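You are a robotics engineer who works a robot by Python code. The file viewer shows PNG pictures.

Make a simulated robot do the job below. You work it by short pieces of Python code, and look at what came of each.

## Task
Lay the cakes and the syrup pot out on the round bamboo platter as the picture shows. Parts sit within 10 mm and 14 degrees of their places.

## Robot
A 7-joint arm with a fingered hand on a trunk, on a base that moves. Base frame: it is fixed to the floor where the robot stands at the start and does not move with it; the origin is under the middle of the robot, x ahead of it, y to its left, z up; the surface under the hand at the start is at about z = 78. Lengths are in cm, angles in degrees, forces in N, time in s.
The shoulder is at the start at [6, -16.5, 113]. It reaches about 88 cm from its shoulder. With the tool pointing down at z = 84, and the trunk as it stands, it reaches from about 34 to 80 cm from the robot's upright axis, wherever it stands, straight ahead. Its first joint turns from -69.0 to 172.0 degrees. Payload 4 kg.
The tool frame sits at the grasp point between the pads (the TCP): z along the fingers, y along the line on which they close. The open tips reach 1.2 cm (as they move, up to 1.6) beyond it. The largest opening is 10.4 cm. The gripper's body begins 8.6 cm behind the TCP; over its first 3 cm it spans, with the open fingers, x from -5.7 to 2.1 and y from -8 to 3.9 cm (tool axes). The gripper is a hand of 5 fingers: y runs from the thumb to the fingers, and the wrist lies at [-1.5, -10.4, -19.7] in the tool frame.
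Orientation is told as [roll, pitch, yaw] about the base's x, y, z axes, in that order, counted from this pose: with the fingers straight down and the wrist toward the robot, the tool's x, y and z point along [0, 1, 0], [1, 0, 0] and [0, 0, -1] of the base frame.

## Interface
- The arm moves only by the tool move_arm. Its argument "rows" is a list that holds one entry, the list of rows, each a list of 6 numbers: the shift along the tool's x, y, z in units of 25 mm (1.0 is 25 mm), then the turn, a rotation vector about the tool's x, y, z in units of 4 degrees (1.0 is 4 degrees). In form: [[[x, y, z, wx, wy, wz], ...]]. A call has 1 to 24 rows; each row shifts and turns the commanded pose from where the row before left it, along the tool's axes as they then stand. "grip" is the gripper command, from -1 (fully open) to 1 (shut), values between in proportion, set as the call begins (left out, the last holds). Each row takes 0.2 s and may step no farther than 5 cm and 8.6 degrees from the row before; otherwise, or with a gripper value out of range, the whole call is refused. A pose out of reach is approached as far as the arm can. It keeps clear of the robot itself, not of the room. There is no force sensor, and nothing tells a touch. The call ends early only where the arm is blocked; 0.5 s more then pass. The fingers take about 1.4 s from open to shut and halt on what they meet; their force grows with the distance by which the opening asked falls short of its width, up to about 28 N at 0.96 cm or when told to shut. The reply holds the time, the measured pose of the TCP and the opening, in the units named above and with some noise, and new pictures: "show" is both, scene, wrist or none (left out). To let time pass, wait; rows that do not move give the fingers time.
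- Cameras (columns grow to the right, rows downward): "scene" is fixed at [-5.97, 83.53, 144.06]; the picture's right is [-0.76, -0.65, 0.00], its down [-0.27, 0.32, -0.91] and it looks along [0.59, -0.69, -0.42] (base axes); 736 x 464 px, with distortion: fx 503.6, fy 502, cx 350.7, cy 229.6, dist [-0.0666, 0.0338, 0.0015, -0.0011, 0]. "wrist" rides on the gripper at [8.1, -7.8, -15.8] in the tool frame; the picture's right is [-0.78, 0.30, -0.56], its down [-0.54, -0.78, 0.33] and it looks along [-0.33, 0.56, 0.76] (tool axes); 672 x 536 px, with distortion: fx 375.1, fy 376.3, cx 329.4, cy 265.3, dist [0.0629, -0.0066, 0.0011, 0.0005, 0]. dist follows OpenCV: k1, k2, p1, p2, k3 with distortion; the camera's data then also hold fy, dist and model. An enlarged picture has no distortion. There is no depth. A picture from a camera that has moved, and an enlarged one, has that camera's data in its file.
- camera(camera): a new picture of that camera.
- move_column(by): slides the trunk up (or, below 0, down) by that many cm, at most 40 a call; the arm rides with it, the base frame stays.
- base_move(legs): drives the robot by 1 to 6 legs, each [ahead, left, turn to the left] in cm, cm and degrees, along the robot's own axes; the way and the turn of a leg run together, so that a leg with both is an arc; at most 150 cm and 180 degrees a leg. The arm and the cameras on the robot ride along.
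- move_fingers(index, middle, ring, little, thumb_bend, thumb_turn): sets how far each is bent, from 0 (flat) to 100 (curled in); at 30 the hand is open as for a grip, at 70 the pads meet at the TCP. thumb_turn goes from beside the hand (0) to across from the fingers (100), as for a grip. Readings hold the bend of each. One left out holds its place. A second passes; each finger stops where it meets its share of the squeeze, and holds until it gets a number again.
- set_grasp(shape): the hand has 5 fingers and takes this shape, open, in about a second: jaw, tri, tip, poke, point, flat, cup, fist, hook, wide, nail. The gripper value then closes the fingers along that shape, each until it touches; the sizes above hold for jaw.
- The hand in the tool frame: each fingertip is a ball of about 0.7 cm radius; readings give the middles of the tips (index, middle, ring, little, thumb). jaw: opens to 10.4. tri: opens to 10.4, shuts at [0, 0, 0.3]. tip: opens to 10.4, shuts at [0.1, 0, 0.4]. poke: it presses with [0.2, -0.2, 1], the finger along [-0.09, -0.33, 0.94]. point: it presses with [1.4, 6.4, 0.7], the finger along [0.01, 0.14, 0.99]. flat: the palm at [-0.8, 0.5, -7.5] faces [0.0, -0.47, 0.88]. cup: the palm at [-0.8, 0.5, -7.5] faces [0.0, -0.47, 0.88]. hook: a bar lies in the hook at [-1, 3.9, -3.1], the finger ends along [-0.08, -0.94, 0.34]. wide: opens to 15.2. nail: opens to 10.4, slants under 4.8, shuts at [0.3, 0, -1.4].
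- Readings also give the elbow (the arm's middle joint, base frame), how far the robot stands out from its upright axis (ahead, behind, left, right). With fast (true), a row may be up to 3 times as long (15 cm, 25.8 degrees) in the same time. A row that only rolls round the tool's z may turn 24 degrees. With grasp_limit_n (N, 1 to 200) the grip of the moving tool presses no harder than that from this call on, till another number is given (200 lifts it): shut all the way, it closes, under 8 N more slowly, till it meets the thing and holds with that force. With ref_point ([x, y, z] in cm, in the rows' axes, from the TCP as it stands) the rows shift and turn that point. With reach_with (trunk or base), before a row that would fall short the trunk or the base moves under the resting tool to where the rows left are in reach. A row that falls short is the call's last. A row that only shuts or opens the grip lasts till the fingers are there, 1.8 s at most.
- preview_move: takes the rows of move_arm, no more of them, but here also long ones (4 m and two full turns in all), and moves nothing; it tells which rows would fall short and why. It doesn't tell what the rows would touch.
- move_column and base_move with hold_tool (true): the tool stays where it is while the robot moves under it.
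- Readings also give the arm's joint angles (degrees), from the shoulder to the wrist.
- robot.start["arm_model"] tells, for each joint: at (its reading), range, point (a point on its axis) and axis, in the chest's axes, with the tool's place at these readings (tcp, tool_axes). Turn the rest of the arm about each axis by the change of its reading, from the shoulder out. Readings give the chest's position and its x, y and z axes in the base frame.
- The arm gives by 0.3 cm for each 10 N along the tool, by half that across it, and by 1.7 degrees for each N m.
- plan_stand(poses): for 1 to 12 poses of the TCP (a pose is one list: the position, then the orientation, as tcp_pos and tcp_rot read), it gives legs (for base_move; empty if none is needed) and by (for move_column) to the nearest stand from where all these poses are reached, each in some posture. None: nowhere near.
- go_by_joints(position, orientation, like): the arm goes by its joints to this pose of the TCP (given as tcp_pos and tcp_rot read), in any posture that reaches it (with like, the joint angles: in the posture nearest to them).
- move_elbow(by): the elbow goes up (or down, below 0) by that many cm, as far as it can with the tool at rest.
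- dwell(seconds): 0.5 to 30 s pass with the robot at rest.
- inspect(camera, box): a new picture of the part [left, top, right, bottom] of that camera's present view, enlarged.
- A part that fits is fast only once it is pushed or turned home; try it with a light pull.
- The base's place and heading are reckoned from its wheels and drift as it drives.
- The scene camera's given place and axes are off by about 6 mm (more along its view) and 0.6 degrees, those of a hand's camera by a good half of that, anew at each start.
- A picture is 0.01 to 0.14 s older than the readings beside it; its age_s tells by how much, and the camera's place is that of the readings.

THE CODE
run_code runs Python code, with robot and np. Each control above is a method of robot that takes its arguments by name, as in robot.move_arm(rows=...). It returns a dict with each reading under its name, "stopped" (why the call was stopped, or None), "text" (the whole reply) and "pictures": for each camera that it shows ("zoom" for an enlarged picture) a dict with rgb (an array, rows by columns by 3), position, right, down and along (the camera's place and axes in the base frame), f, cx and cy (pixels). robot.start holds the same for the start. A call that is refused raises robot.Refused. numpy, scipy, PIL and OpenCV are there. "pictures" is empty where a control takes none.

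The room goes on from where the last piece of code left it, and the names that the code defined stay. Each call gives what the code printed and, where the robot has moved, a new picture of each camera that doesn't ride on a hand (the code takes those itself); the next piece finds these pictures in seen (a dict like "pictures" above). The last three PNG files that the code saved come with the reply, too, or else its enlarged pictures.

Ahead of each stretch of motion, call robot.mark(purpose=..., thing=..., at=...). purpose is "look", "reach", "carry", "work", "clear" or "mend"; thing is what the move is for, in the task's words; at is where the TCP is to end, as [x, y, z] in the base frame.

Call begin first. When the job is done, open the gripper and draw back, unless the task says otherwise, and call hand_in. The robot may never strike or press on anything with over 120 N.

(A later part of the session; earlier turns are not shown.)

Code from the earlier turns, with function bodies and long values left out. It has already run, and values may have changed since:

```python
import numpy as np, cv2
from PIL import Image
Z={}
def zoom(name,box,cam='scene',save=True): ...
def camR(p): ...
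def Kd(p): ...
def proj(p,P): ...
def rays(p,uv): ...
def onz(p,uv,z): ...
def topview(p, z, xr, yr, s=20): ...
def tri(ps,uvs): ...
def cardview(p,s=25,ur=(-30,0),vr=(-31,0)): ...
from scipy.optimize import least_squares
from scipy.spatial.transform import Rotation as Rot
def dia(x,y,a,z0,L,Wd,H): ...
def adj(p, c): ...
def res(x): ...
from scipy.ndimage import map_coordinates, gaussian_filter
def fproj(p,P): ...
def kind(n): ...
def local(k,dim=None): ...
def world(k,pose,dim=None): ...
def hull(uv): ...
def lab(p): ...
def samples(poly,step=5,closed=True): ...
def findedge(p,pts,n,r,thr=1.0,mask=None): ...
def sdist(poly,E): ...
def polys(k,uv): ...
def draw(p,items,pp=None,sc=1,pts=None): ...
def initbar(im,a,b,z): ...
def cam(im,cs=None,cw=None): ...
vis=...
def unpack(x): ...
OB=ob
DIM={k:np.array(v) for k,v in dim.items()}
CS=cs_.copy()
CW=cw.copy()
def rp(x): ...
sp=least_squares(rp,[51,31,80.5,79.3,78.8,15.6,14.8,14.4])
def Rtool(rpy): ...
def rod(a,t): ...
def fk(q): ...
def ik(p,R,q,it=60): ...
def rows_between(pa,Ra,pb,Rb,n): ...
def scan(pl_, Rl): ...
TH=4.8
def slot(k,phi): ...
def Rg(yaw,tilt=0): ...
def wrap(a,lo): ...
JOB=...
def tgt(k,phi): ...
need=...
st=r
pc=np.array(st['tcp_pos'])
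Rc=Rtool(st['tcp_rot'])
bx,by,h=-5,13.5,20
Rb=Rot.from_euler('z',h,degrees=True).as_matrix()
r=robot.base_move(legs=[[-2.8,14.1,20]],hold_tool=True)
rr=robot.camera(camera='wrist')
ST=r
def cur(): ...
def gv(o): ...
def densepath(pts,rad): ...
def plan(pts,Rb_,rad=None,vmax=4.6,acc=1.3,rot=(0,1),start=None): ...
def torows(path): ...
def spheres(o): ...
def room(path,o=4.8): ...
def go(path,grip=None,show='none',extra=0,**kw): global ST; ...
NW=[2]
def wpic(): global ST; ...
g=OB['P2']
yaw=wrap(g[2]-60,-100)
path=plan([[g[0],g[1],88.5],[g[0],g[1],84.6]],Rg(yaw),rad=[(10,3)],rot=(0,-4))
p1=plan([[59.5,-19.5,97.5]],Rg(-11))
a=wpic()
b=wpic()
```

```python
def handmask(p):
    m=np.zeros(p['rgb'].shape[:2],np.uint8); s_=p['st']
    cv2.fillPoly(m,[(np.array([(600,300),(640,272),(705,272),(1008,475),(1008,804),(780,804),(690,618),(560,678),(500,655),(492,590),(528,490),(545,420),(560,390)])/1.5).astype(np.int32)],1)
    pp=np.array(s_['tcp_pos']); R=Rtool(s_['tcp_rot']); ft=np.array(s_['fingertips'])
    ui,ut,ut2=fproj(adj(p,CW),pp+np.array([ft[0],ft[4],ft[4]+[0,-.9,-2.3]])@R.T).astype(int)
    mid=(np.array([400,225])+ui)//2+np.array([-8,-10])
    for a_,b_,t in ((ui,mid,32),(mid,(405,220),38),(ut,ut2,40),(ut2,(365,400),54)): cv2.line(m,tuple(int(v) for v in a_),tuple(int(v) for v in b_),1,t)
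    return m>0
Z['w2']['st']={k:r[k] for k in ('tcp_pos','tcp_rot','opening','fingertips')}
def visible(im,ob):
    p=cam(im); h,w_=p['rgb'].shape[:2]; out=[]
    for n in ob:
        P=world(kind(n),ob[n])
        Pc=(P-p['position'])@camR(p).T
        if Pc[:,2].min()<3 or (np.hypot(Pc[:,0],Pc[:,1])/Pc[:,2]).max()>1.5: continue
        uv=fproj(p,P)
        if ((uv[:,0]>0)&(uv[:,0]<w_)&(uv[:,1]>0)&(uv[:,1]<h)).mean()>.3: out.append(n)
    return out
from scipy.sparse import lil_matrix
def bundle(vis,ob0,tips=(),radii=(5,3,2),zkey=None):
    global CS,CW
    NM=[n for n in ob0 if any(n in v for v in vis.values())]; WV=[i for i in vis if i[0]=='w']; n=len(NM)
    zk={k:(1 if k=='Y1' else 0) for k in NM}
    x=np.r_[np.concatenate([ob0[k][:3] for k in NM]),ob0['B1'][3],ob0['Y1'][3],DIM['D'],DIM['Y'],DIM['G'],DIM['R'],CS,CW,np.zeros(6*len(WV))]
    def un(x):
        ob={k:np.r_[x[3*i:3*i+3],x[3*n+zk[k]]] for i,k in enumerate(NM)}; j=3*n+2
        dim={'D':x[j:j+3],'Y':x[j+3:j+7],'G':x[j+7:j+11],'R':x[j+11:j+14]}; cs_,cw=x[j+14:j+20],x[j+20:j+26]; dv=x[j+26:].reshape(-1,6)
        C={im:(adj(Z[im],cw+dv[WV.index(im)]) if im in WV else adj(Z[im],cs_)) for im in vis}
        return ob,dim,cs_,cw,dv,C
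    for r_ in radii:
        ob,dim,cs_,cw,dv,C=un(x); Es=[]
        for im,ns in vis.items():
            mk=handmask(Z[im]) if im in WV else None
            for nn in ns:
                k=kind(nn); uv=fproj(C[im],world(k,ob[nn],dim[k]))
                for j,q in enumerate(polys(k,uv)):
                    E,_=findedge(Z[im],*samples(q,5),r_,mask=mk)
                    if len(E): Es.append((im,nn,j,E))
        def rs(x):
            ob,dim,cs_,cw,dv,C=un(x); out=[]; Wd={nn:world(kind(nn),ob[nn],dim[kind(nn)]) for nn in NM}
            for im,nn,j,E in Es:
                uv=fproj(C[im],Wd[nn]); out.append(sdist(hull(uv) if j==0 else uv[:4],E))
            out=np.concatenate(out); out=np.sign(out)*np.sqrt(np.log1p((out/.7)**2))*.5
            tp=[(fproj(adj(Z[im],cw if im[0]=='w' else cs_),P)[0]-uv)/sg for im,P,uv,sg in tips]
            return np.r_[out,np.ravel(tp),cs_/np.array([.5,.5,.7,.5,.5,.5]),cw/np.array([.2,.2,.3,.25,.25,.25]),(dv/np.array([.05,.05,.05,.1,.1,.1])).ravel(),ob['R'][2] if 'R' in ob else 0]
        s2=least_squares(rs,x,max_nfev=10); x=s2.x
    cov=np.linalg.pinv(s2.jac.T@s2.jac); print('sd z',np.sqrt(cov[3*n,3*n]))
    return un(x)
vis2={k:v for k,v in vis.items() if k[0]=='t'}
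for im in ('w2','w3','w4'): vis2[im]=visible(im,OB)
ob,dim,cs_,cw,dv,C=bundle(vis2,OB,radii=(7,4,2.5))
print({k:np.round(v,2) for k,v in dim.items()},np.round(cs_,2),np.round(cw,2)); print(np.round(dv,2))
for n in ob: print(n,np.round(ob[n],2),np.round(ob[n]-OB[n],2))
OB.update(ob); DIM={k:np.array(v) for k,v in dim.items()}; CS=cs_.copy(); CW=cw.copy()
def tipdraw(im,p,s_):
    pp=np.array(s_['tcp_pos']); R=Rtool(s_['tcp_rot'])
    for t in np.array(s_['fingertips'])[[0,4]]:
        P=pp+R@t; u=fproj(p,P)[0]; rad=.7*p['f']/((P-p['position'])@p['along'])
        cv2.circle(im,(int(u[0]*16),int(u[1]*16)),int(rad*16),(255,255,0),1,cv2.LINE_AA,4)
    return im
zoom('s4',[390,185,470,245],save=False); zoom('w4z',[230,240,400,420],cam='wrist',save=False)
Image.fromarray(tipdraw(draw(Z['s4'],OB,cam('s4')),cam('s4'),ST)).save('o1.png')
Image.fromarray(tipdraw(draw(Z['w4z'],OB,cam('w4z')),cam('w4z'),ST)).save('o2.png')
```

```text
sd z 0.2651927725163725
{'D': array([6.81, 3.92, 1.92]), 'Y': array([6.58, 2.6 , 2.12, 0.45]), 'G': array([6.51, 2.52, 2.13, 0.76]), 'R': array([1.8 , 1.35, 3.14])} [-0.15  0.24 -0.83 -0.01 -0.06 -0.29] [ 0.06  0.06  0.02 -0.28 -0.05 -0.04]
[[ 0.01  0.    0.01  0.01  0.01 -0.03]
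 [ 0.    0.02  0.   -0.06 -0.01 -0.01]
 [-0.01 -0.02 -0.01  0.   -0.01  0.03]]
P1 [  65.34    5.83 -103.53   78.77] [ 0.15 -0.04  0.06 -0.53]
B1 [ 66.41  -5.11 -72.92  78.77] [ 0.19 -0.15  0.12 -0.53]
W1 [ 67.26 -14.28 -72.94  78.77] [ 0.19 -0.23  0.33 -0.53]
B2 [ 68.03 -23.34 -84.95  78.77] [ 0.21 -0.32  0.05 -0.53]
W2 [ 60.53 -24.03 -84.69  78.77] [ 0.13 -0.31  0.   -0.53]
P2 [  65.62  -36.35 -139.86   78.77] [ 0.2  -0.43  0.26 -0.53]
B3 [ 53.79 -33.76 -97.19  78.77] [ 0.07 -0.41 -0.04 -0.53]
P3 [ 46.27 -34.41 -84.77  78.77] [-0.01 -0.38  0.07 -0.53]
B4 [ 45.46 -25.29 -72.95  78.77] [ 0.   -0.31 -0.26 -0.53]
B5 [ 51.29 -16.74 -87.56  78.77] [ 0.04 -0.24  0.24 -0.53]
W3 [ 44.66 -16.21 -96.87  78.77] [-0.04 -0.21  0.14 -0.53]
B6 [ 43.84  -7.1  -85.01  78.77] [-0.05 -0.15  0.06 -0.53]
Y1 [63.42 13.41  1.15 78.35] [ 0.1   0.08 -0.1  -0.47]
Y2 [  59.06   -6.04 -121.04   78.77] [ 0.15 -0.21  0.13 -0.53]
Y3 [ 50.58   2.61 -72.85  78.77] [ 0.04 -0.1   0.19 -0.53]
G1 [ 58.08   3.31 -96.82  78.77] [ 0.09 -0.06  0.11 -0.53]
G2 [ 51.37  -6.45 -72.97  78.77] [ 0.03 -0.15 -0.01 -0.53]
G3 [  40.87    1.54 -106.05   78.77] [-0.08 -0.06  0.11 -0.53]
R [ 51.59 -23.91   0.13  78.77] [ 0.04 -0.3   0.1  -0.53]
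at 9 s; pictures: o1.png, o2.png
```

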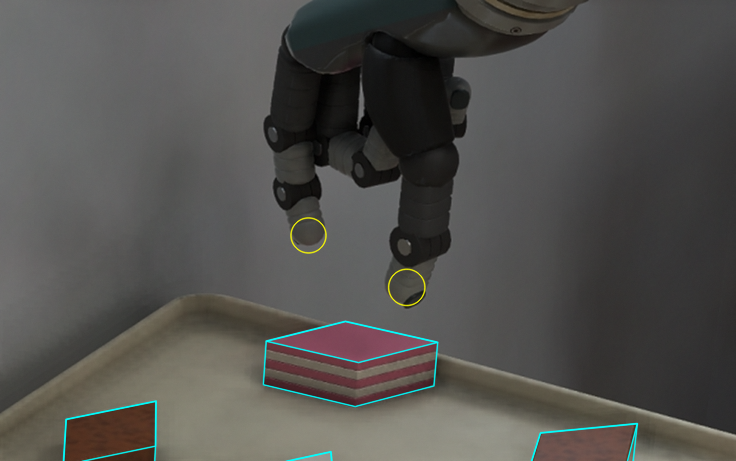

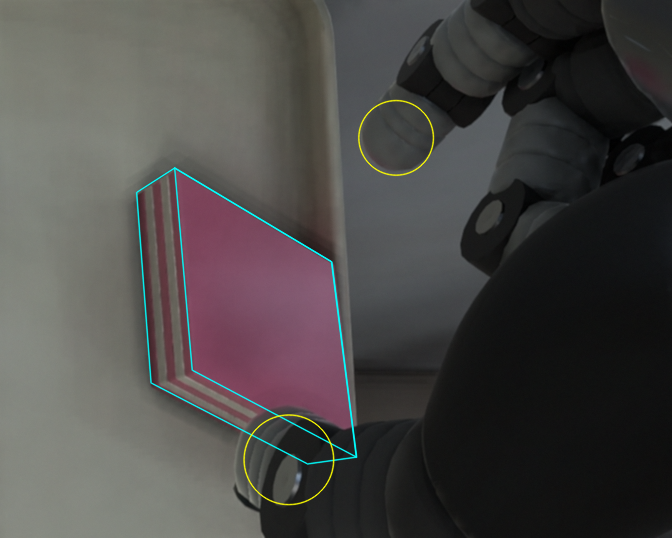

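```python
pp,R=cur(); ft=np.array(ST['fingertips'])
TIPS=[('s4',pp+R@ft[0],np.array([308,234.]),2.),('s4',pp+R@ft[4],np.array([407,287.]),2.5),('w4z',pp+R@ft[0],np.array([397,137.]),4.)]
ob,dim,cs_,cw,dv,C=bundle(vis2,OB,tips=TIPS,radii=(3,2))
print({k:np.round(v,2) for k,v in dim.items()},np.round(cs_,2),np.round(cw,2),np.round(ob['P2'],2),np.round(ob['Y1'],2))
OB.update(ob); DIM={k:np.array(v) for k,v in dim.items()}; CS=cs_.copy(); CW=cw.copy()
zoom('w4y',[220,190,400,480],cam='wrist',save=False)
for zz in (79.5,79.8,80.1):
    print(zz,np.round(onz(cam('w4'),np.array([(470,400),(480,580),(492,790),(30,237),(400,329)])/1.5,zz)[:,:2],2).tolist())
    print('  ',np.round(onz(cam('s4'),[(260,303),(480,370),(700,436),(60,366),(150,308)],zz)[:,:2],2).tolist())
a_=topview(cam('w4'),79.8,(58,76),(-42,-28),35); b_=topview(cam('s4'),79.8,(58,76),(-42,-28),35)
Image.fromarray(np.hstack([a_,b_])).save('o1.png')
```

```text
sd z 0.10900890702065462
{'D': array([6.82, 3.92, 1.92]), 'Y': array([6.58, 2.59, 2.14, 0.47]), 'G': array([6.5 , 2.53, 2.12, 0.75]), 'R': array([1.8 , 1.35, 3.15])} [-0.16  0.28 -0.83 -0.01 -0.06 -0.3 ] [ 0.04  0.06  0.01 -0.28 -0.06 -0.05] [  65.62  -36.33 -139.85   78.76] [63.41 13.43  1.32 78.33]
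79.5 [[71.59, -38.39], [63.47, -39.14], [56.23, -39.83], [73.18, -21.56], [74.19, -34.52]]
   [[71.87, -39.28], [61.59, -39.57], [52.07, -39.93], [74.44, -28.87], [75.01, -35.87]]
79.8 [[71.44, -38.21], [63.44, -38.95], [56.29, -39.63], [73.01, -21.62], [74.0, -34.4]]
   [[71.51, -38.7], [61.27, -39.0], [51.8, -39.35], [74.06, -28.34], [74.63, -35.31]]
80.1 [[71.29, -38.03], [63.4, -38.76], [56.36, -39.43], [72.83, -21.67], [73.81, -34.27]]
   [[71.15, -38.13], [60.95, -38.42], [51.53, -38.78], [73.69, -27.82], [74.26, -34.75]]
at 9 s; pictures: o1.png
```

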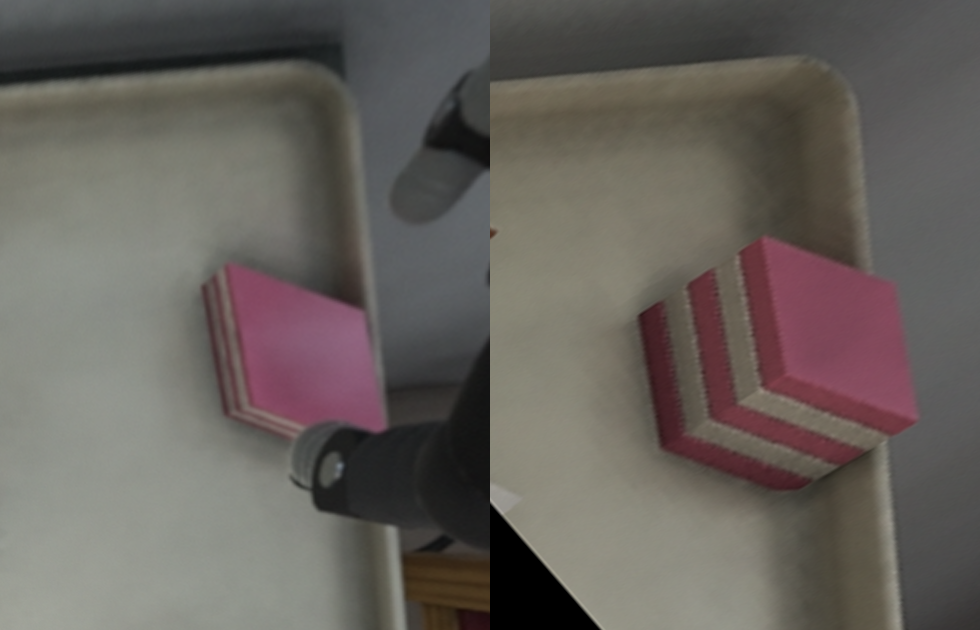

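```python
def grasp_pose(n,off,tilt=0,dx=0,dy=0,h=1.1):
    g=OB[n]; yaw=wrap(g[2]+off,-100); R=Rg(yaw,tilt); Rf=Rg(yaw)
    return np.array([g[0],g[1],g[3]+h])+Rf@[dx,dy,0]-R@[0,0,.4],R
def shut(f=4):
    global ST
    ST=robot.move_arm(rows=[[[0.]*6]],grip=1,grasp_limit_n=f)
    ft=np.array(ST['fingertips']); print('shut t',ST['clock'],'open',ST['opening'],'tips',ft[0],ft[4],'gap',round(np.linalg.norm(ft[0]-ft[4]),2),ST['stopped'])
P,R=grasp_pose('P2',-60,dx=.25,dy=-.12)
go(plan([P],R,vmax=1.5,acc=.7))
shut()
a=wpic(); zoom('s5',[395,200,465,250],save=False); zoom('w5z',[230,240,400,420],cam='wrist',save=False)
Image.fromarray(tipdraw(draw(Z['s5'],OB,cam('s5')),cam('s5'),ST)).save('o1.png')
Image.fromarray(tipdraw(draw(Z['w5z'],OB,cam('w5z')),cam('w5z'),ST)).save('o2.png')
```

```text
t 11.1 at [65.68, -36.29, 80.3] [0.0, -0.1, -19.8] err [ 0.09 -0.24  0.04] [-0.  -0.1  0.1] open 4.57 n 6
shut t 12.4 open 3.02 tips [0.05 2.32 0.33] [-0.02 -2.31  0.29] gap 4.63 None
at 12 s; pictures: scene, o1.png, o2.png
```

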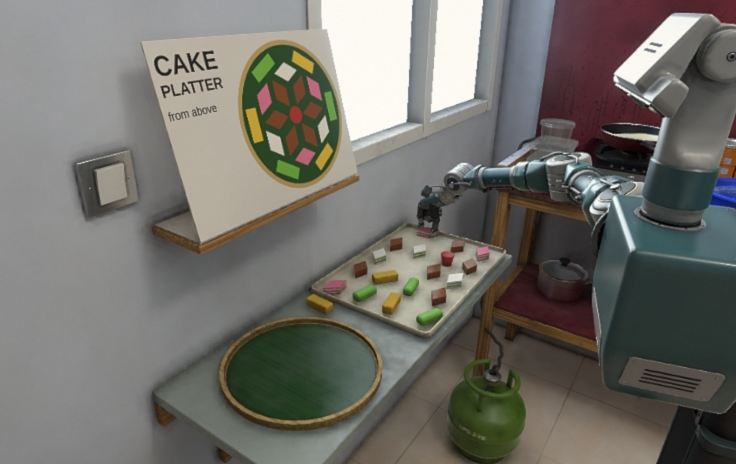

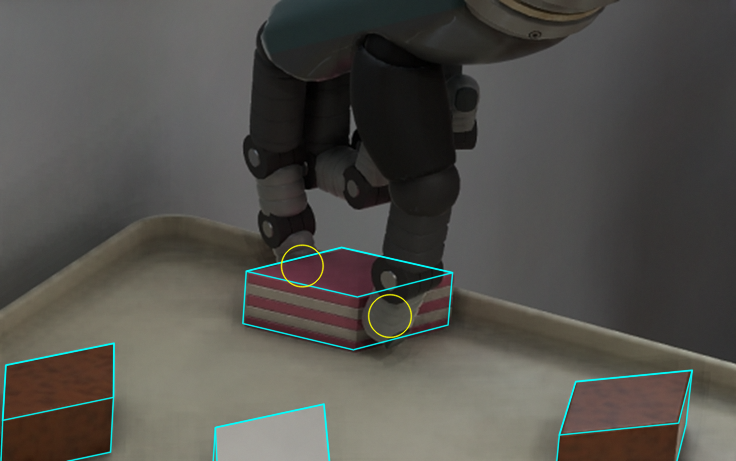

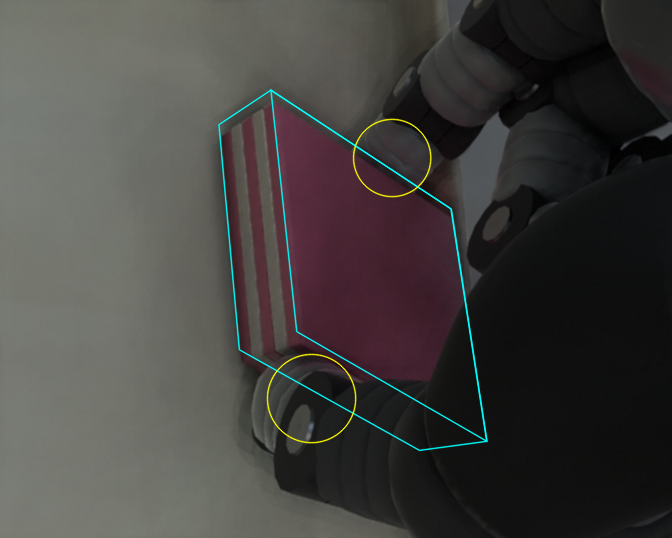

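```python
sp=least_squares(rp,sp.x); PL=sp.x.copy(); print(np.round(PL,2),np.std(sp.fun)); CEN=PL[:2].copy(); ZL=PL[3]
RAD={'B':5.73,'D':9.03,'L':12.08}
def Rz(a): return Rot.from_euler('z',a,degrees=True).as_matrix()
def hold(n):
    pp,R=cur(); g=OB[n]; return (R.T@(np.array([g[0],g[1],g[3]])-pp), R.T@Rz(g[2]))
def place_pose(H,t,z,tilt=0):
    # TCP pose that sets the held thing (H: its bottom centre and axes in the tool frame) at t=(x,y,angle)
    R1=Rg(0,tilt); u=R1@H[1][:,0]; yaw=wrap(t[2]-np.degrees(np.arctan2(u[1],u[0])),-110); R=Rg(yaw,tilt)
    return np.array([t[0],t[1],z])-R@H[0],R
H=hold('P2'); t=tgt('D',300); P,R=place_pose(H,t,ZL); print(t,P)
pp,_=cur()
path=plan([pp+[0,0,4.8],P+[0,0,5.2],P+[0,0,2.5]],R,rad=[(2.8,8),(8,2.5)],rot=(4,-3)); print(room(path,3.2))
robot.mark(purpose='carry',thing='pink cake',at=[float(v) for v in P])
go(path); a=wpic(); print(ST['opening'],ST['fingertips'],ST['joint angles'])
def circ(z,R_,c=None):
    c=CEN if c is None else c; t=np.linspace(0,2*np.pi,180); return np.c_[c[0]+R_*np.cos(t),c[1]+R_*np.sin(t),np.full(180,z)]
def pldraw(im,p,sc=1):
    for z,R_ in ((PL[2],PL[5]),(PL[2],PL[6]),(PL[3],PL[7])):
        Q=circ(z,R_); Pc=(Q-p['position'])@camR(p).T; ok=(Pc[:,2]>3)&(np.hypot(Pc[:,0],Pc[:,1])<1.4*Pc[:,2])
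        for u in fproj(p,Q[ok]): cv2.circle(im,(int((u[0]+.5)*sc),int((u[1]+.5)*sc)),1,(255,0,255),-1)
    return im
def heldpose(H):
    pp,R=cur(); c=pp+R@H[0]; u=R@H[1][:,0]; return np.array([c[0],c[1],np.degrees(np.arctan2(u[1],u[0])),c[2]])
o=dict(OB); o['P2']=heldpose(H)
Image.fromarray(pldraw(draw(Z[a],o,cam(a),sc=1.5),cam(a),1.5)).save('o1.png')
zoom('s6',[250,270,390,360],save=False); Image.fromarray(pldraw(tipdraw(draw(Z['s6'],o,cam('s6')),cam('s6'),ST),cam('s6'))).save('o2.png')
```

```text
[51.26 31.17 79.61 78.75 78.19 15.75 14.91 14.47] 0.06058477523909559
[ 56.41607298  23.75106444 394.8       ] [56.4735571  23.77533342 80.28192609]
(np.float64(4.8), np.float64(4.3))
t 16.6 at [56.44, 24.09, 82.81] [-0.1, 0.1, -24.7] err [-0.03  0.31  0.03] [-0.   0.1  0.4] open 2.97 n 19
2.97 [[0.05, 2.32, 0.33], [-0.92, -0.26, -5.52], [-2.47, -0.62, -6.25], [-3.71, -0.63, -6.73], [-0.02, -2.31, 0.29]] [71.7, 30.4, -82.1, 91.3, -141.8, 98.2, -77.2]
at 17 s; pictures: scene, o1.png, o2.png
```

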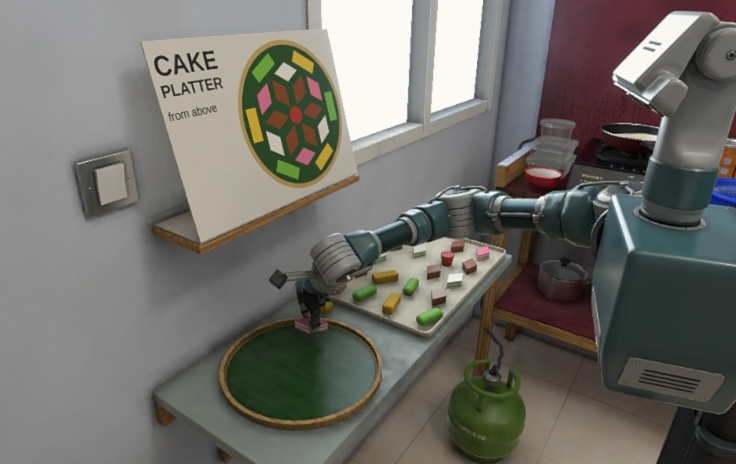

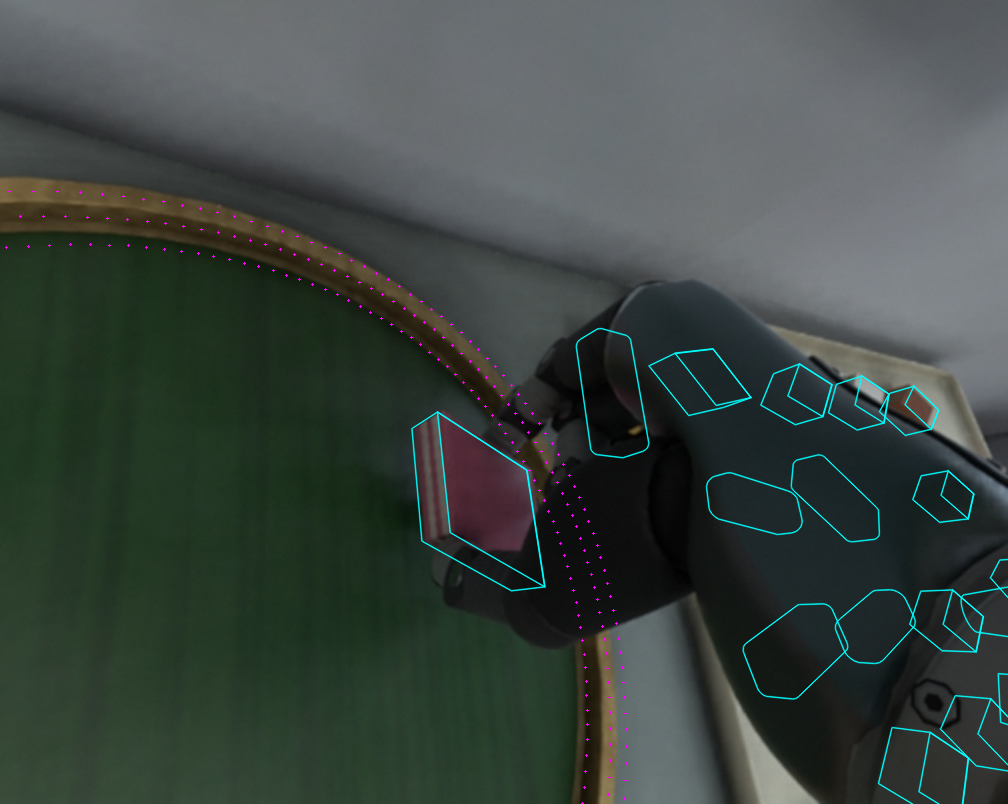

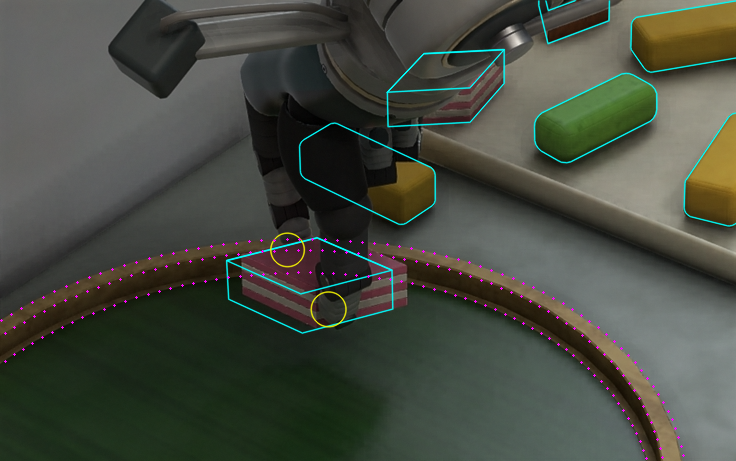

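```python
def findedge2(p,pts,n,r,vec,thr=1.0,mask=None):
    L=lab(p); h,w_=L.shape[:2]; t=np.arange(-r-1,r+1.01,.5); S=pts[:,None]+n[:,None]*t[None,:,None]
    ok=(S[...,0].min(1)>1)&(S[...,0].max(1)<w_-2)&(S[...,1].min(1)>1)&(S[...,1].max(1)<h-2)
    V=sum(vec[c]*map_coordinates(L[...,c],[S[...,1],S[...,0]],order=1,mode='nearest') for c in range(3))
    G=V[:,2:]-V[:,:-2]; tt=t[1:-1]; j=np.clip((G*np.exp(-.3*(tt/r)**2)).argmax(1),1,len(tt)-2); ii=np.arange(len(pts))
    g0,g1,g2=G[ii,j-1],G[ii,j],G[ii,j+1]; off=np.clip(.5*(g0-g2)/np.minimum(g0-2*g1+g2,-1e-6),-1,1); ok&=(g1>thr)&(g1>=g0)&(g1>=g2)
    E=pts+n*(tt[j]+.5*off)[:,None]
    if mask is not None: ok&=~mask[np.clip(E[:,1].astype(int),0,h-1),np.clip(E[:,0].astype(int),0,w_-1)]
    return E,ok
def rimedges(pim,pc_,r,mask=None):
    out=[]; t=np.linspace(0,2*np.pi,240,endpoint=False); U=np.c_[np.cos(t),np.sin(t),0*t]
    for key,z,R_,vec in (('lf',PL[3],PL[7],(.3,1,.3)),('ot',PL[2],PL[5],(0,-.3,-1))):
        Q=np.r_[CEN,z]+U*R_; Pc=(Q-pc_['position'])@camR(pc_).T; ok=(Pc[:,2]>3)&(np.hypot(Pc[:,0],Pc[:,1])<1.2*Pc[:,2])
        d=pc_['position']-Q; out_=(d*U).sum(1)/d[:,2]
        ok&=(out_<.3) if key=='lf' else (out_<-.05)
        if not ok.any(): continue
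        u=fproj(pc_,Q[ok]); T=fproj(pc_,Q[ok]+np.c_[-U[ok,1],U[ok,0],U[ok,2]]*.05)-u; n=np.c_[T[:,1],-T[:,0]]; n/=np.linalg.norm(n,axis=1,keepdims=True)
        n*=np.sign(((fproj(pc_,Q[ok]+U[ok]*.05)-u)*n).sum(1))[:,None]
        E,k=findedge2(pim,u,n,r,vec,thr=1.2,mask=mask); out.append((key,U[ok][k],E[k],n[k]))
    return out
def rv2(v): return Rot.from_rotvec(np.radians(v)).as_matrix()
def movecam(p,pp,d):
    Q=rv2(d[3:]); q=dict(p); q['position']=pp+d[:3]+Q@(p['position']-pp)
    q['right'],q['down'],q['along']=camR(p)@Q.T; return q
def rob(e,s=.8): return np.sign(e)*np.sqrt(np.log1p((e/s)**2))
def locate(wn,static,held=None,H=None,sn=None,d0=None,rim=True,radii=(10,6,3,2),verbose=True):
    """true hand pose (reading + d) and the held thing's pose in the hand"""
    s_=Z[wn]['st']; pp=np.array(s_['tcp_pos']); R=Rtool(s_['tcp_rot']); pw=cam(wn); mk=handmask(Z[wn]); ps=cam(sn) if sn else None
    x=np.zeros(12); d0=np.zeros(6) if d0 is None else np.array(d0,float); x[:6]=d0
    WS={n:world(kind(n),static[n]) for n in visible(wn,static)}
    def heldpts(x):
        c=H[0]+x[6:9]; M=rv2(x[9:])@H[1]; Pl=(local(kind(held))-[0,0,1])@M.T+c+H[1]@[0,0,1]
        return pp+x[:3]+Pl@(rv2(x[3:6])@R).T,M,c+H[1]@[0,0,1]-M@[0,0,1]
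    for it,r_ in enumerate(radii):
        pc_=movecam(pw,pp,x[:6]); Es=[]; m2=mk
        if held:
            uv=fproj(pc_,heldpts(x)[0]); m2=mk.astype(np.uint8); hp=hull(uv).astype(np.int32); cv2.fillPoly(m2,[hp],1); cv2.polylines(m2,[hp],True,1,12); m2=m2>0
            for j,q in enumerate(polys(kind(held),uv)): Es.append(('hw',None,j,findedge(Z[wn],*samples(q,2.5),min(r_,6),mask=mk,thr=.7)[0]))
            if sn and it>0:
                uv=fproj(ps,heldpts(x)[0])
                for j,q in enumerate(polys(kind(held),uv)): Es.append(('hs',None,j,findedge(Z[sn],*samples(q,4),r_*1.3,thr=1.5)[0]))
        for n,Wd in WS.items():
            uv=fproj(pc_,Wd)
            for j,q in enumerate(polys(kind(n),uv)):
                E=findedge(Z[wn],*samples(q,5),r_,mask=m2)[0]
                if len(E): Es.append(('st',n,j,E))
        RE=rimedges(Z[wn],pc_,r_*1.3,m2) if rim else []
        sc=max(.8,r_/3)
        def rs(x):
            pc_=movecam(pw,pp,x[:6]); out=[np.zeros(1)]; hp=heldpts(x)[0] if held else None
            for w_,n,j,E in Es:
                if not len(E): continue
                uv=fproj(ps if w_=='hs' else pc_,WS[n] if w_=='st' else hp); out.append(sdist(hull(uv) if j==0 else uv[:4],E)*(.8 if w_=='hs' else 1))
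            for key,U,E,n in RE:
                z,R_=(PL[3],PL[7]) if key=='lf' else (PL[2],PL[5])
                if len(U): out.append(((fproj(pc_,np.r_[CEN,z]+U*R_)-E)*n).sum(1)*.7)
            return np.r_[rob(np.concatenate(out),sc)*.7,(x[:6]-d0)/[.6,.6,.4,.35,.35,.35],x[6:]/[.3,.3,.25,3,6,6]]
        s2=least_squares(rs,x,max_nfev=15); x=s2.x
    sd=np.sqrt(np.diag(np.linalg.pinv(s2.jac.T@s2.jac)))
    if verbose: print(wn,'hand d',np.round(x[:6],2),'sd',np.round(sd[:3],2),('in hand %s sd %s'%(np.round(x[6:],2),np.round(sd[6:9],2))) if held else '')
    pc_=movecam(pw,pp,x[:6]); im=draw(Z[wn],{n:static[n] for n in WS},pc_,sc=1.25)
    if rim: im=pldraw(im,pc_,1.25)
    ims=None; H2=None
    if held:
        hp,M,c=heldpts(x); H2=(c,M)
        for q in polys(kind(held),fproj(pc_,hp)): cv2.polylines(im,[np.round(((q+.5)*1.25-.5)*16).astype(np.int32)],True,(255,255,0),1,cv2.LINE_AA,4)
        if sn:
            ims=draw(Z[sn],static,ps)
            for q in polys(kind(held),fproj(ps,hp)): cv2.polylines(ims,[np.round(q*16).astype(np.int32)],True,(255,255,0),1,cv2.LINE_AA,4)
    return x[:6],H2,im,ims
def bright(im): return (255*(im/255.)**.7).astype(np.uint8)
def rest(n): return {k:v for k,v in OB.items() if k!=n}
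d,H2,im,ims=locate(a,{},'P2',H,'s6')
Image.fromarray(bright(im)).save('o1.png'); Image.fromarray(bright(ims)).save('o2.png')
print(H2)
```

```text
w6 hand d [-0.35 -0.52  0.02  0.06 -0.33  0.01] sd [0.07 0.07 0.06] in hand [-0.01  0.1  -0.06 -1.79 -2.22  0.57] sd [0.02 0.04 0.05]
(array([-0.09803524,  0.08703067,  1.47363098]), array([[-0.86017278, -0.50851487,  0.03892841],
       [-0.50966408,  0.85987501, -0.0292831 ],
       [-0.01858268, -0.04502893, -0.99881283]]))
at 17 s; pictures: o1.png, o2.png
```

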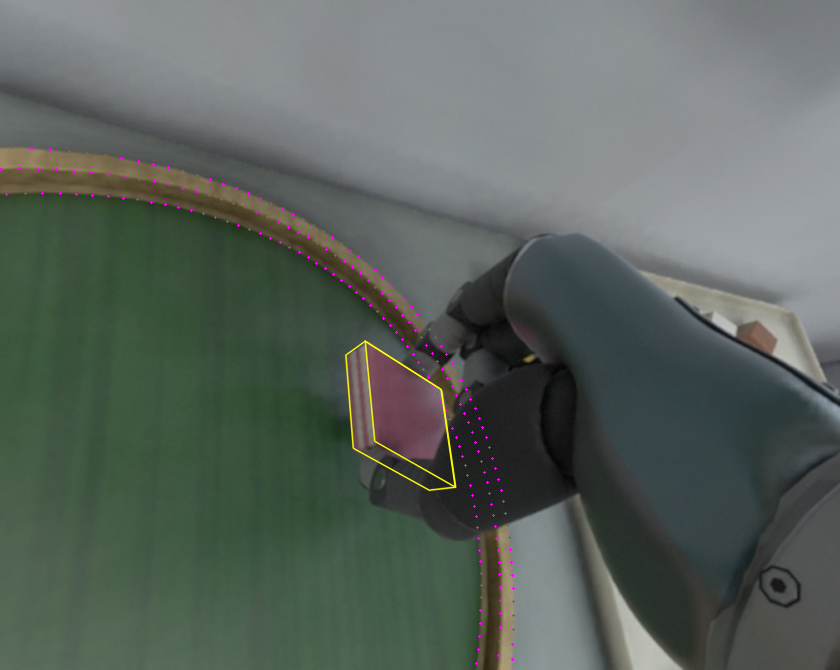

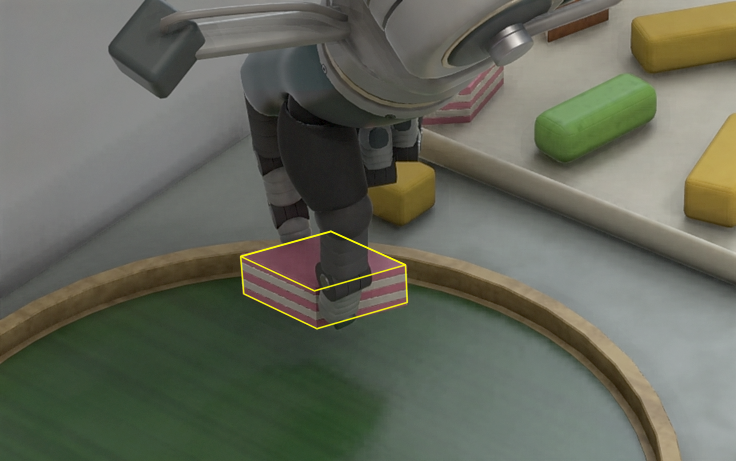

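```python
def opn(o):
    global ST
    ST=robot.move_arm(rows=[[[0.]*6]],grip=gv(o))
    ft=np.array(ST['fingertips']); print('open t',ST['clock'],'open',ST['opening'],'tips',ft[0],ft[4],ST['tcp_pos'],ST['stopped'])
def shift(t,ang,by): a_=np.radians(ang+TH); return t+[by*np.cos(a_),by*np.sin(a_),0]
def setdown(n,H2,t,d,tilt=0,o=4.1,dz=0):
    P,R=place_pose(H2,t,ZL+dz,tilt); P=P-d[:3]; R=Rz(-d[5])@R; pp,_=cur()
    go(plan([np.r_[P[:2],pp[2]-.5],P],R,rad=[(.4,.6)],vmax=1.2,acc=.6,rot=(0,.6)))
    pp,R=cur(); c=pp+d[:3]+R@H2[0]; u=R@H2[1][:,0]
    OB[n]=np.array([c[0],c[1],np.degrees(np.arctan2(u[1],u[0]))+d[5],ZL]); print('bottom z',round(c[2]-ZL,2),'off',np.round(c[:2]-t[:2],2))
    opn(o)
TG={}
TG['P2']=shift(tgt('D',300),330,.25)
setdown('P2',H2,TG['P2'],d)
a=wpic(); zoom('s7',[270,295,350,345],save=False)
Image.fromarray(bright(draw(Z['s7'],{'P2':OB['P2']},cam('s7')))).save('o1.png')
zoom('w7z',[230,240,400,420],cam='wrist',save=False); Image.fromarray(bright(Z['w7z']['rgb'])).save('o2.png')
```

```text
t 17.8 at [56.76, 24.32, 80.27] [0.2, 0.0, -24.8] err [-0.19  0.03  0.07] [ 0.2 -0.1 -0.2] open 2.97 n 5
bottom z 0.07 off [-0.19  0.04]
open t 19.3 open 4.04 tips [0.02 2.72 0.38] [ 0.06 -2.91  0.29] [56.76, 24.32, 80.32] None
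at 19 s; pictures: scene, o1.png, o2.png
```

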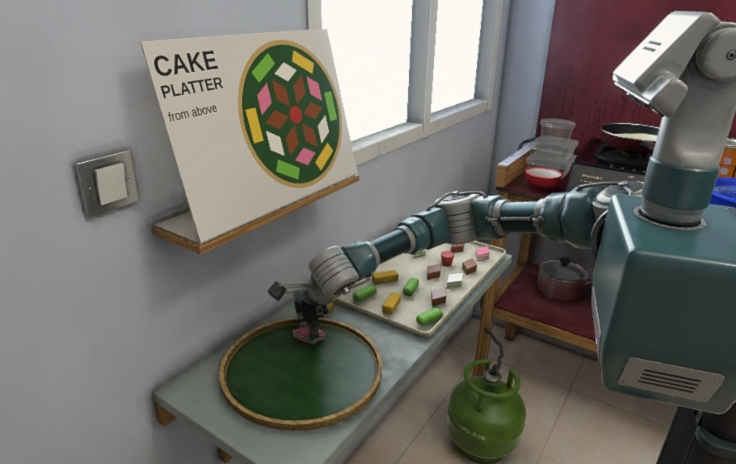

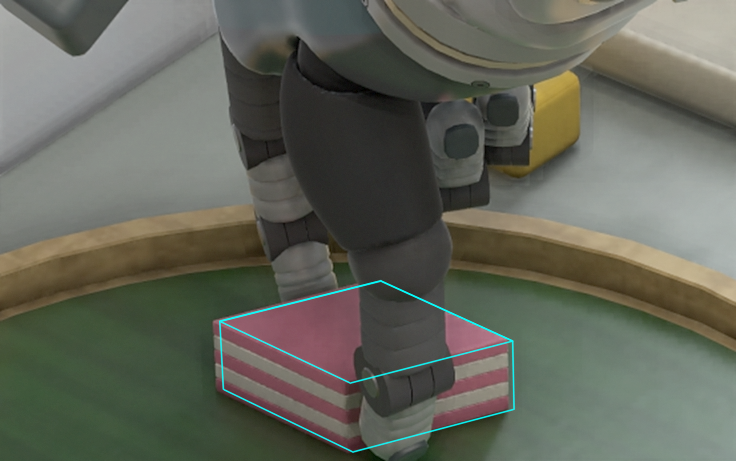

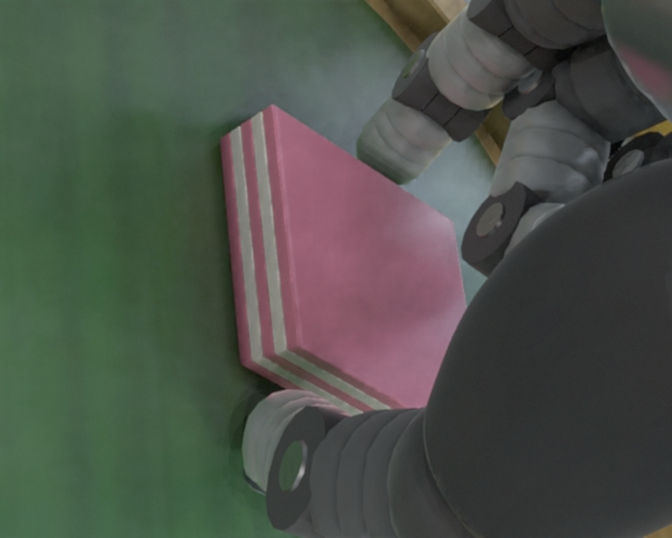

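```python
pp,R=cur(); pw=movecam(cam('w7z'),pp,d)
X,e=tri([cam('s7'),pw],[(371,383),(292,466)]); print('thumb joint',R.T@(X-pp-d[:3]),e)
X,e=tri([cam('s7'),pw],[(268,238),(412,68)]); print('index joint',R.T@(X-pp-d[:3]),e)
def fitone(n,views,pose=None,radii=(5,3,2),freez=False):
    x=np.array(OB[n] if pose is None else pose,float); x0=x.copy(); k=kind(n)
    for r_ in radii:
        Es=[]
        for pim,pc_,mk,sc in views:
            for j,q in enumerate(polys(k,fproj(pc_,world(k,x)))):
                E=findedge(pim,*samples(q,3),r_*sc,mask=mk)[0]
                if len(E): Es.append((pc_,j,E))
        def rs(x):
            out=[np.zeros(1)]
            for pc_,j,E in Es:
                uv=fproj(pc_,world(k,x)); out.append(sdist(hull(uv) if j==0 else uv[:4],E))
            return np.r_[rob(np.concatenate(out),max(.8,r_/3)),(x-x0)/[.7,.7,8,.3 if freez else .001]]
        x=least_squares(rs,x,max_nfev=15).x
    return x
PLACED=['P2']; DD={}
def reach(n,off,tilt=0,h=1.2,dx=0,dy=0,lift=4.5,via=(),thing=None,grip=None,hov=3.6):
    P,R=grasp_pose(n,off,tilt,dx,dy,h); pp,R0_=cur()
    path=plan([pp+[0,0,lift],*via,P+[0,0,max(hov+1.8,5.4)],P+[0,0,hov]],R,rad=[(lift-2.2,7)]+[(10,10)]*len(via)+[(8,1.8)],rot=(4,-3))
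    rm=room(path,4.8); print('room',rm); assert rm[0]>.7 and rm[1]>1.2
    pv=robot.preview_move(rows=[torows(path)[:24]])['text'].split('\n')[0]; assert pv.startswith('every'),pv
    robot.mark(purpose='reach',thing=thing or NAME[n[0]],at=[float(v) for v in P])
    go(path,grip=grip); a=wpic()
    d,_,im,_=locate(a,{k:v for k,v in OB.items() if k not in PLACED},rim=False,radii=(12,7,4,2))
    pc_=movecam(cam(a),np.array(Z[a]['st']['tcp_pos']),d); g=fitone(n,[(Z[a],pc_,handmask(Z[a]),1)]); print(n,'refit',np.round(g-OB[n],2)); OB[n]=g
    Image.fromarray(bright(im)).save('o1.png'); DD[n]=d; return d
NAME={'B':'brown cake','W':'white cake','P':'pink cake','G':'green cake','Y':'yellow cake','R':'syrup pot'}
def check(ns=None,save='o3.png'):
    zoom('chk',[232,318,372,418],save=False); p=cam('chk')
    for n in ns or PLACED:
        OB[n]=fitone(n,[(Z['chk'],p,None,1.8)]); t=IDEAL[n]; e=OB[n][:3]-t; e[2]=wrap(e[2],-90); print(n,'from ideal',np.round(e,2),'|%.2f|'%np.hypot(*e[:2]))
    Image.fromarray(bright(draw(Z['chk'],{n:OB[n] for n in PLACED},p))).save(save)
IDEAL={n:tgt(k,phi) for n,k,phi,_,_ in JOB}
robot.mark(purpose='clear',thing='pink cake',at=[56.8,24.3,84.8])
d=reach('B4',60); check()
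```

```text
thumb joint [ 1.1470301  -3.94430175 -2.05883908] [np.float64(0.10921261301358327), np.float64(0.10921261301358023)]
index joint [ 1.05128973  3.28722989 -1.21661952] [np.float64(0.08693602876559094), np.float64(0.0869360287655738)]
room (np.float64(8.0), np.float64(6.1))
t 24.0 at [45.34, -25.15, 84.01] [0.1, 0.0, -13.5] err [-0.12  0.12  0.05] [ 0.1 -0.  -0.3] open 4.03 n 17
w8 hand d [-0.04 -0.11  0.06 -0.05 -0.27 -0.09] sd [0.01 0.01 0.03] 
B4 refit [-0.01 -0.    0.19 -0.  ]
P2 from ideal [ 0.2  -0.03  0.4 ] |0.21|
at 24 s; pictures: scene, o1.png, o3.png
```

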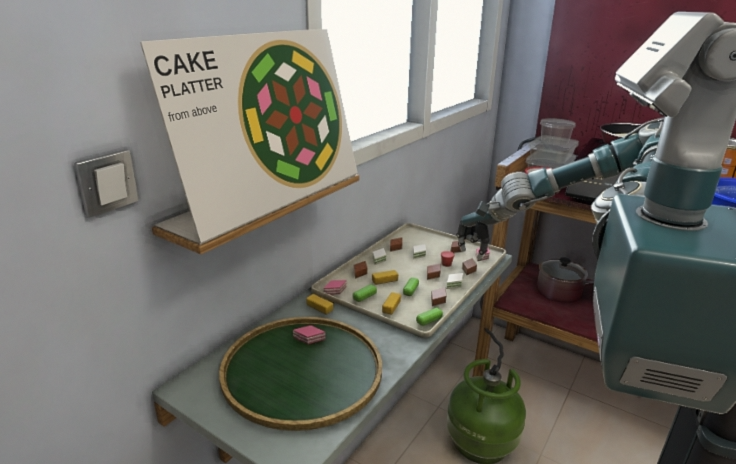

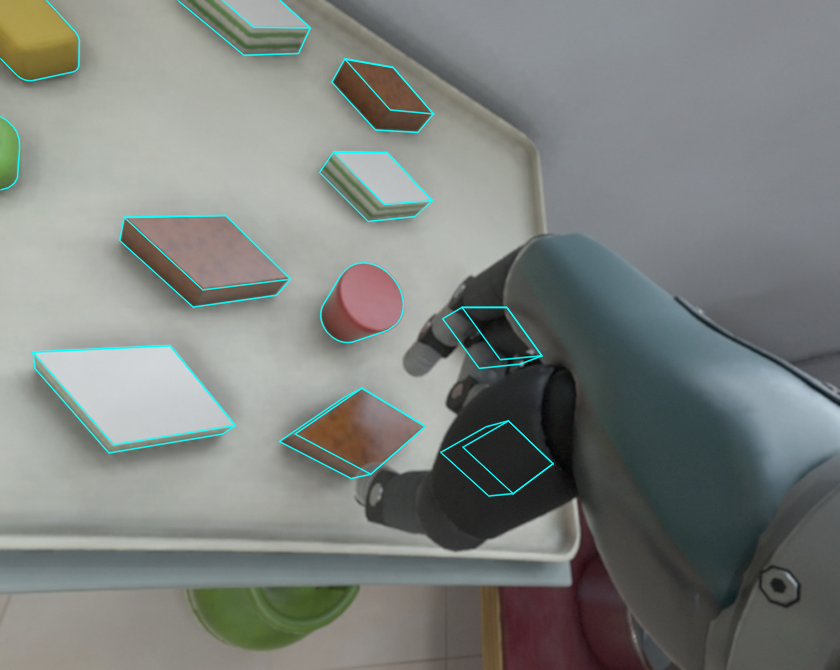

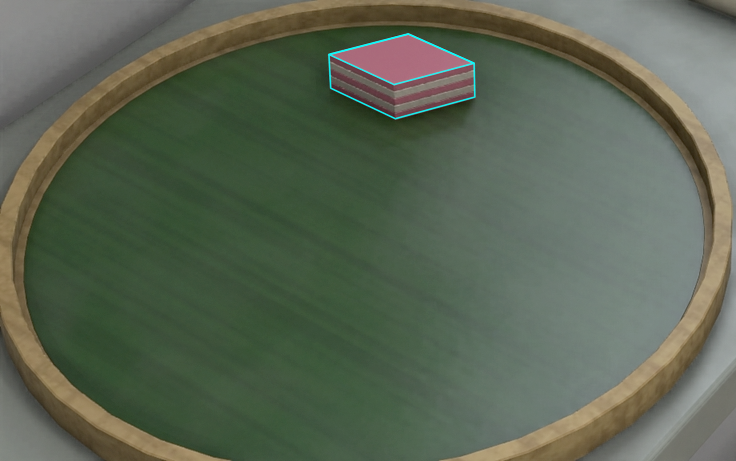

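```python
def pick(n,off,tilt=0,h=1.2,dx=0,dy=0,o=4.8,f=4):
    d=DD[n]; P,R=grasp_pose(n,off,tilt,dx,dy,h); P=P-d[:3]; R=Rz(-d[5])@R; pp,_=cur()
    go(plan([np.r_[P[:2],pp[2]-.9],P],R,rad=[(.6,.8)],vmax=1.5,acc=.7,rot=(0,.6)),grip=gv(o))
    shut(f); pp,R=cur(); g=OB[n]; R=Rz(d[5])@R
    c=R.T@(np.array([g[0],g[1],g[3]])-pp-d[:3]); ft=np.array(ST['fingertips'])
    if abs(tilt)<90: c[1]=(ft[0][1]+ft[4][1])/2+.08
    return (c,R.T@Rz(g[2]))
DP=[]
def dguess(P,yaw):
    if not DP: return np.zeros(6)
    w_=np.array([1/(1+np.linalg.norm(P[:2]-q[:2])/8+abs(yaw-y_)/15)**4 for q,y_,_ in DP]); return (w_[:,None]*np.array([x[2] for x in DP])).sum(0)/w_.sum()
DP.append((np.array([56.4,24.1]),-25,np.array([-.35,-.52,.02,.06,-.33,.01])))
def yawof(R): return np.degrees(np.arctan2(R[1,1],R[0,1]))
def carry(n,H,t,tilt=0,lift=4.6,via=(),hov=2.9,top=4.8,o=3.2):
    P,R=place_pose(H,t,ZL,tilt); d0=dguess(P,yawof(R)); P=P-d0[:3]; pp,_=cur()
    path=plan([pp+[0,0,lift],*via,P+[0,0,top],P+[0,0,hov]],R,rad=[(lift-2.4,7)]+[(10,10)]*len(via)+[(7,top-hov)],rot=(4,-3))
    rm=room(path,o); print('room',rm); assert rm[0]>.7 and rm[1]>1.2
    pv=robot.preview_move(rows=[torows(path)[:24]])['text'].split('\n')[0]; assert pv.startswith('every'),pv
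    robot.mark(purpose='carry',thing=NAME[n[0]],at=[float(v) for v in P])
    go(path); print('joints',ST['joint angles'])
    return look(n,H,d0)
def look(n,H,d0):
    a=wpic(); pp,R=cur(); u=fproj(robot.start['pictures']['scene'],pp)[0]
    zoom('sh',[int(u[0])-60,int(u[1])-36,int(u[0])+60,int(u[1])+40],save=False)
    d,H2,im,ims=locate(a,{k:OB[k] for k in PLACED},n,H,'sh',d0=d0,radii=(12,7,4,2))
    DP.append((pp[:2],yawof(R),d))
    Image.fromarray(bright(im)).save('o1.png'); Image.fromarray(bright(ims)).save('o2.png'); return d,H2
H=pick('B4',60); TG['B4']=IDEAL['B4']
d,H2=carry('B4',H,TG['B4'])
```

```text
t 25.3 at [45.54, -25.27, 80.23] [0.1, 0.1, -13.1] err [ 0.05 -0.11 -0.06] [ 0.1  0.1 -0.2] open 4.64 n 5
shut t 26.6 open 2.96 tips [0.08 2.23 0.41] [ 0.03 -2.32  0.36] gap 4.55 None
room (np.float64(7.3), np.float64(4.3))
t 31.3 at [56.54, 29.28, 83.05] [-0.3, 0.1, 35.0] err [-0.28  0.13 -0.12] [-0.3 -0.1  0.4] open 2.74 n 18
joints [72.3, 37.6, -81.7, 92.9, -130.7, 61.0, -132.7]
w9 hand d [ 0.2  -0.43 -0.    0.33  0.01  0.29] sd [0.04 0.04 0.03] in hand [-0.06 -0.37  0.12  1.89 -0.8   0.18] sd [0.02 0.02 0.03]
at 31 s; pictures: scene, o1.png, o2.png
```

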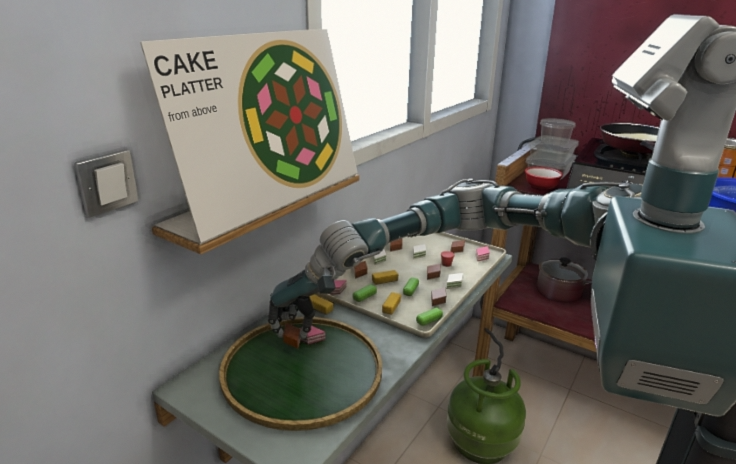

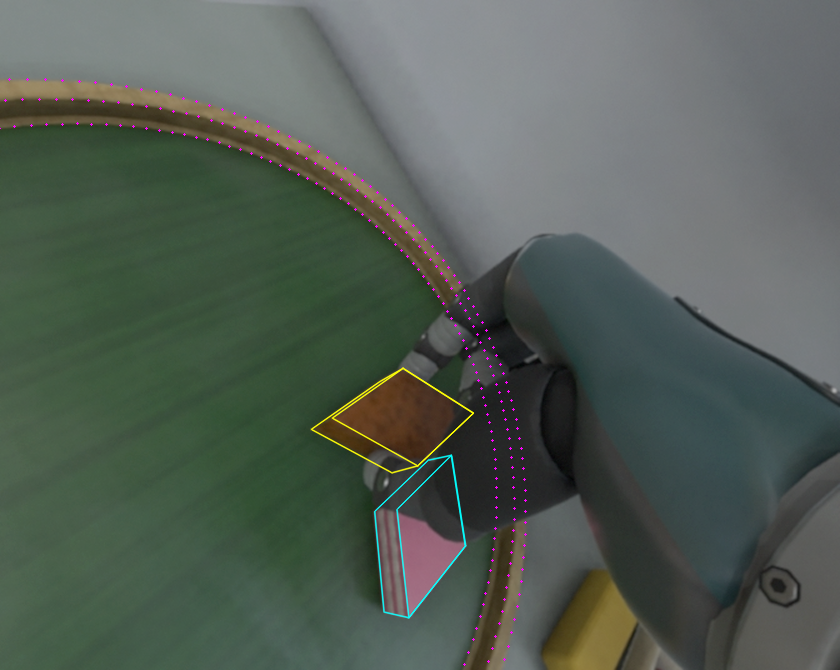

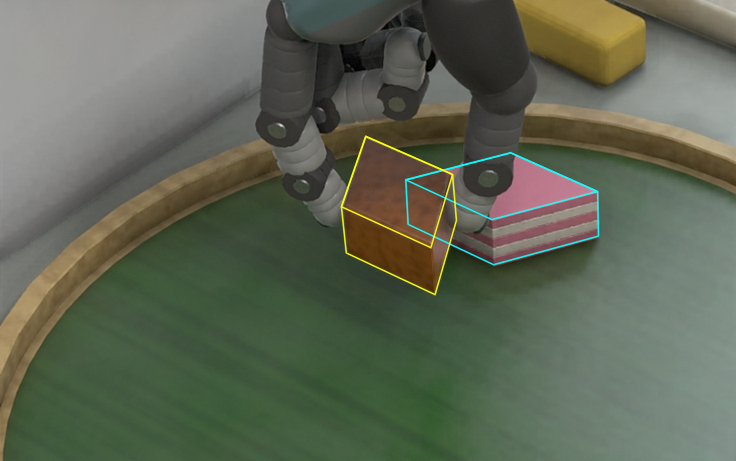

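```python
print(ST['fingertips'],ST['bend'],ST['opening']); print(H2)
zoom('wz',[230,240,400,420],cam='wrist',save=False); Image.fromarray(bright(tipdraw(Z['wz']['rgb'].copy(),cam('wz'),ST))).save('o2.png')
```

```text
[[0.08, 2.23, 0.41], [-0.89, -0.39, -5.46], [-2.48, -0.63, -6.26], [-3.55, -0.64, -6.84], [-0.12, -2.32, 0.32]] [58.0, 98.0, 100.0, 100.0, 59.0, 100.0] 2.74
(array([ 0.0191855 , -0.36930209,  1.66784761]), array([[-0.86626217,  0.49934226,  0.01572118],
       [ 0.49958561,  0.86569914,  0.0312924 ],
       [ 0.00201581,  0.03496149, -0.99938663]]))
at 31 s; pictures: o2.png
```

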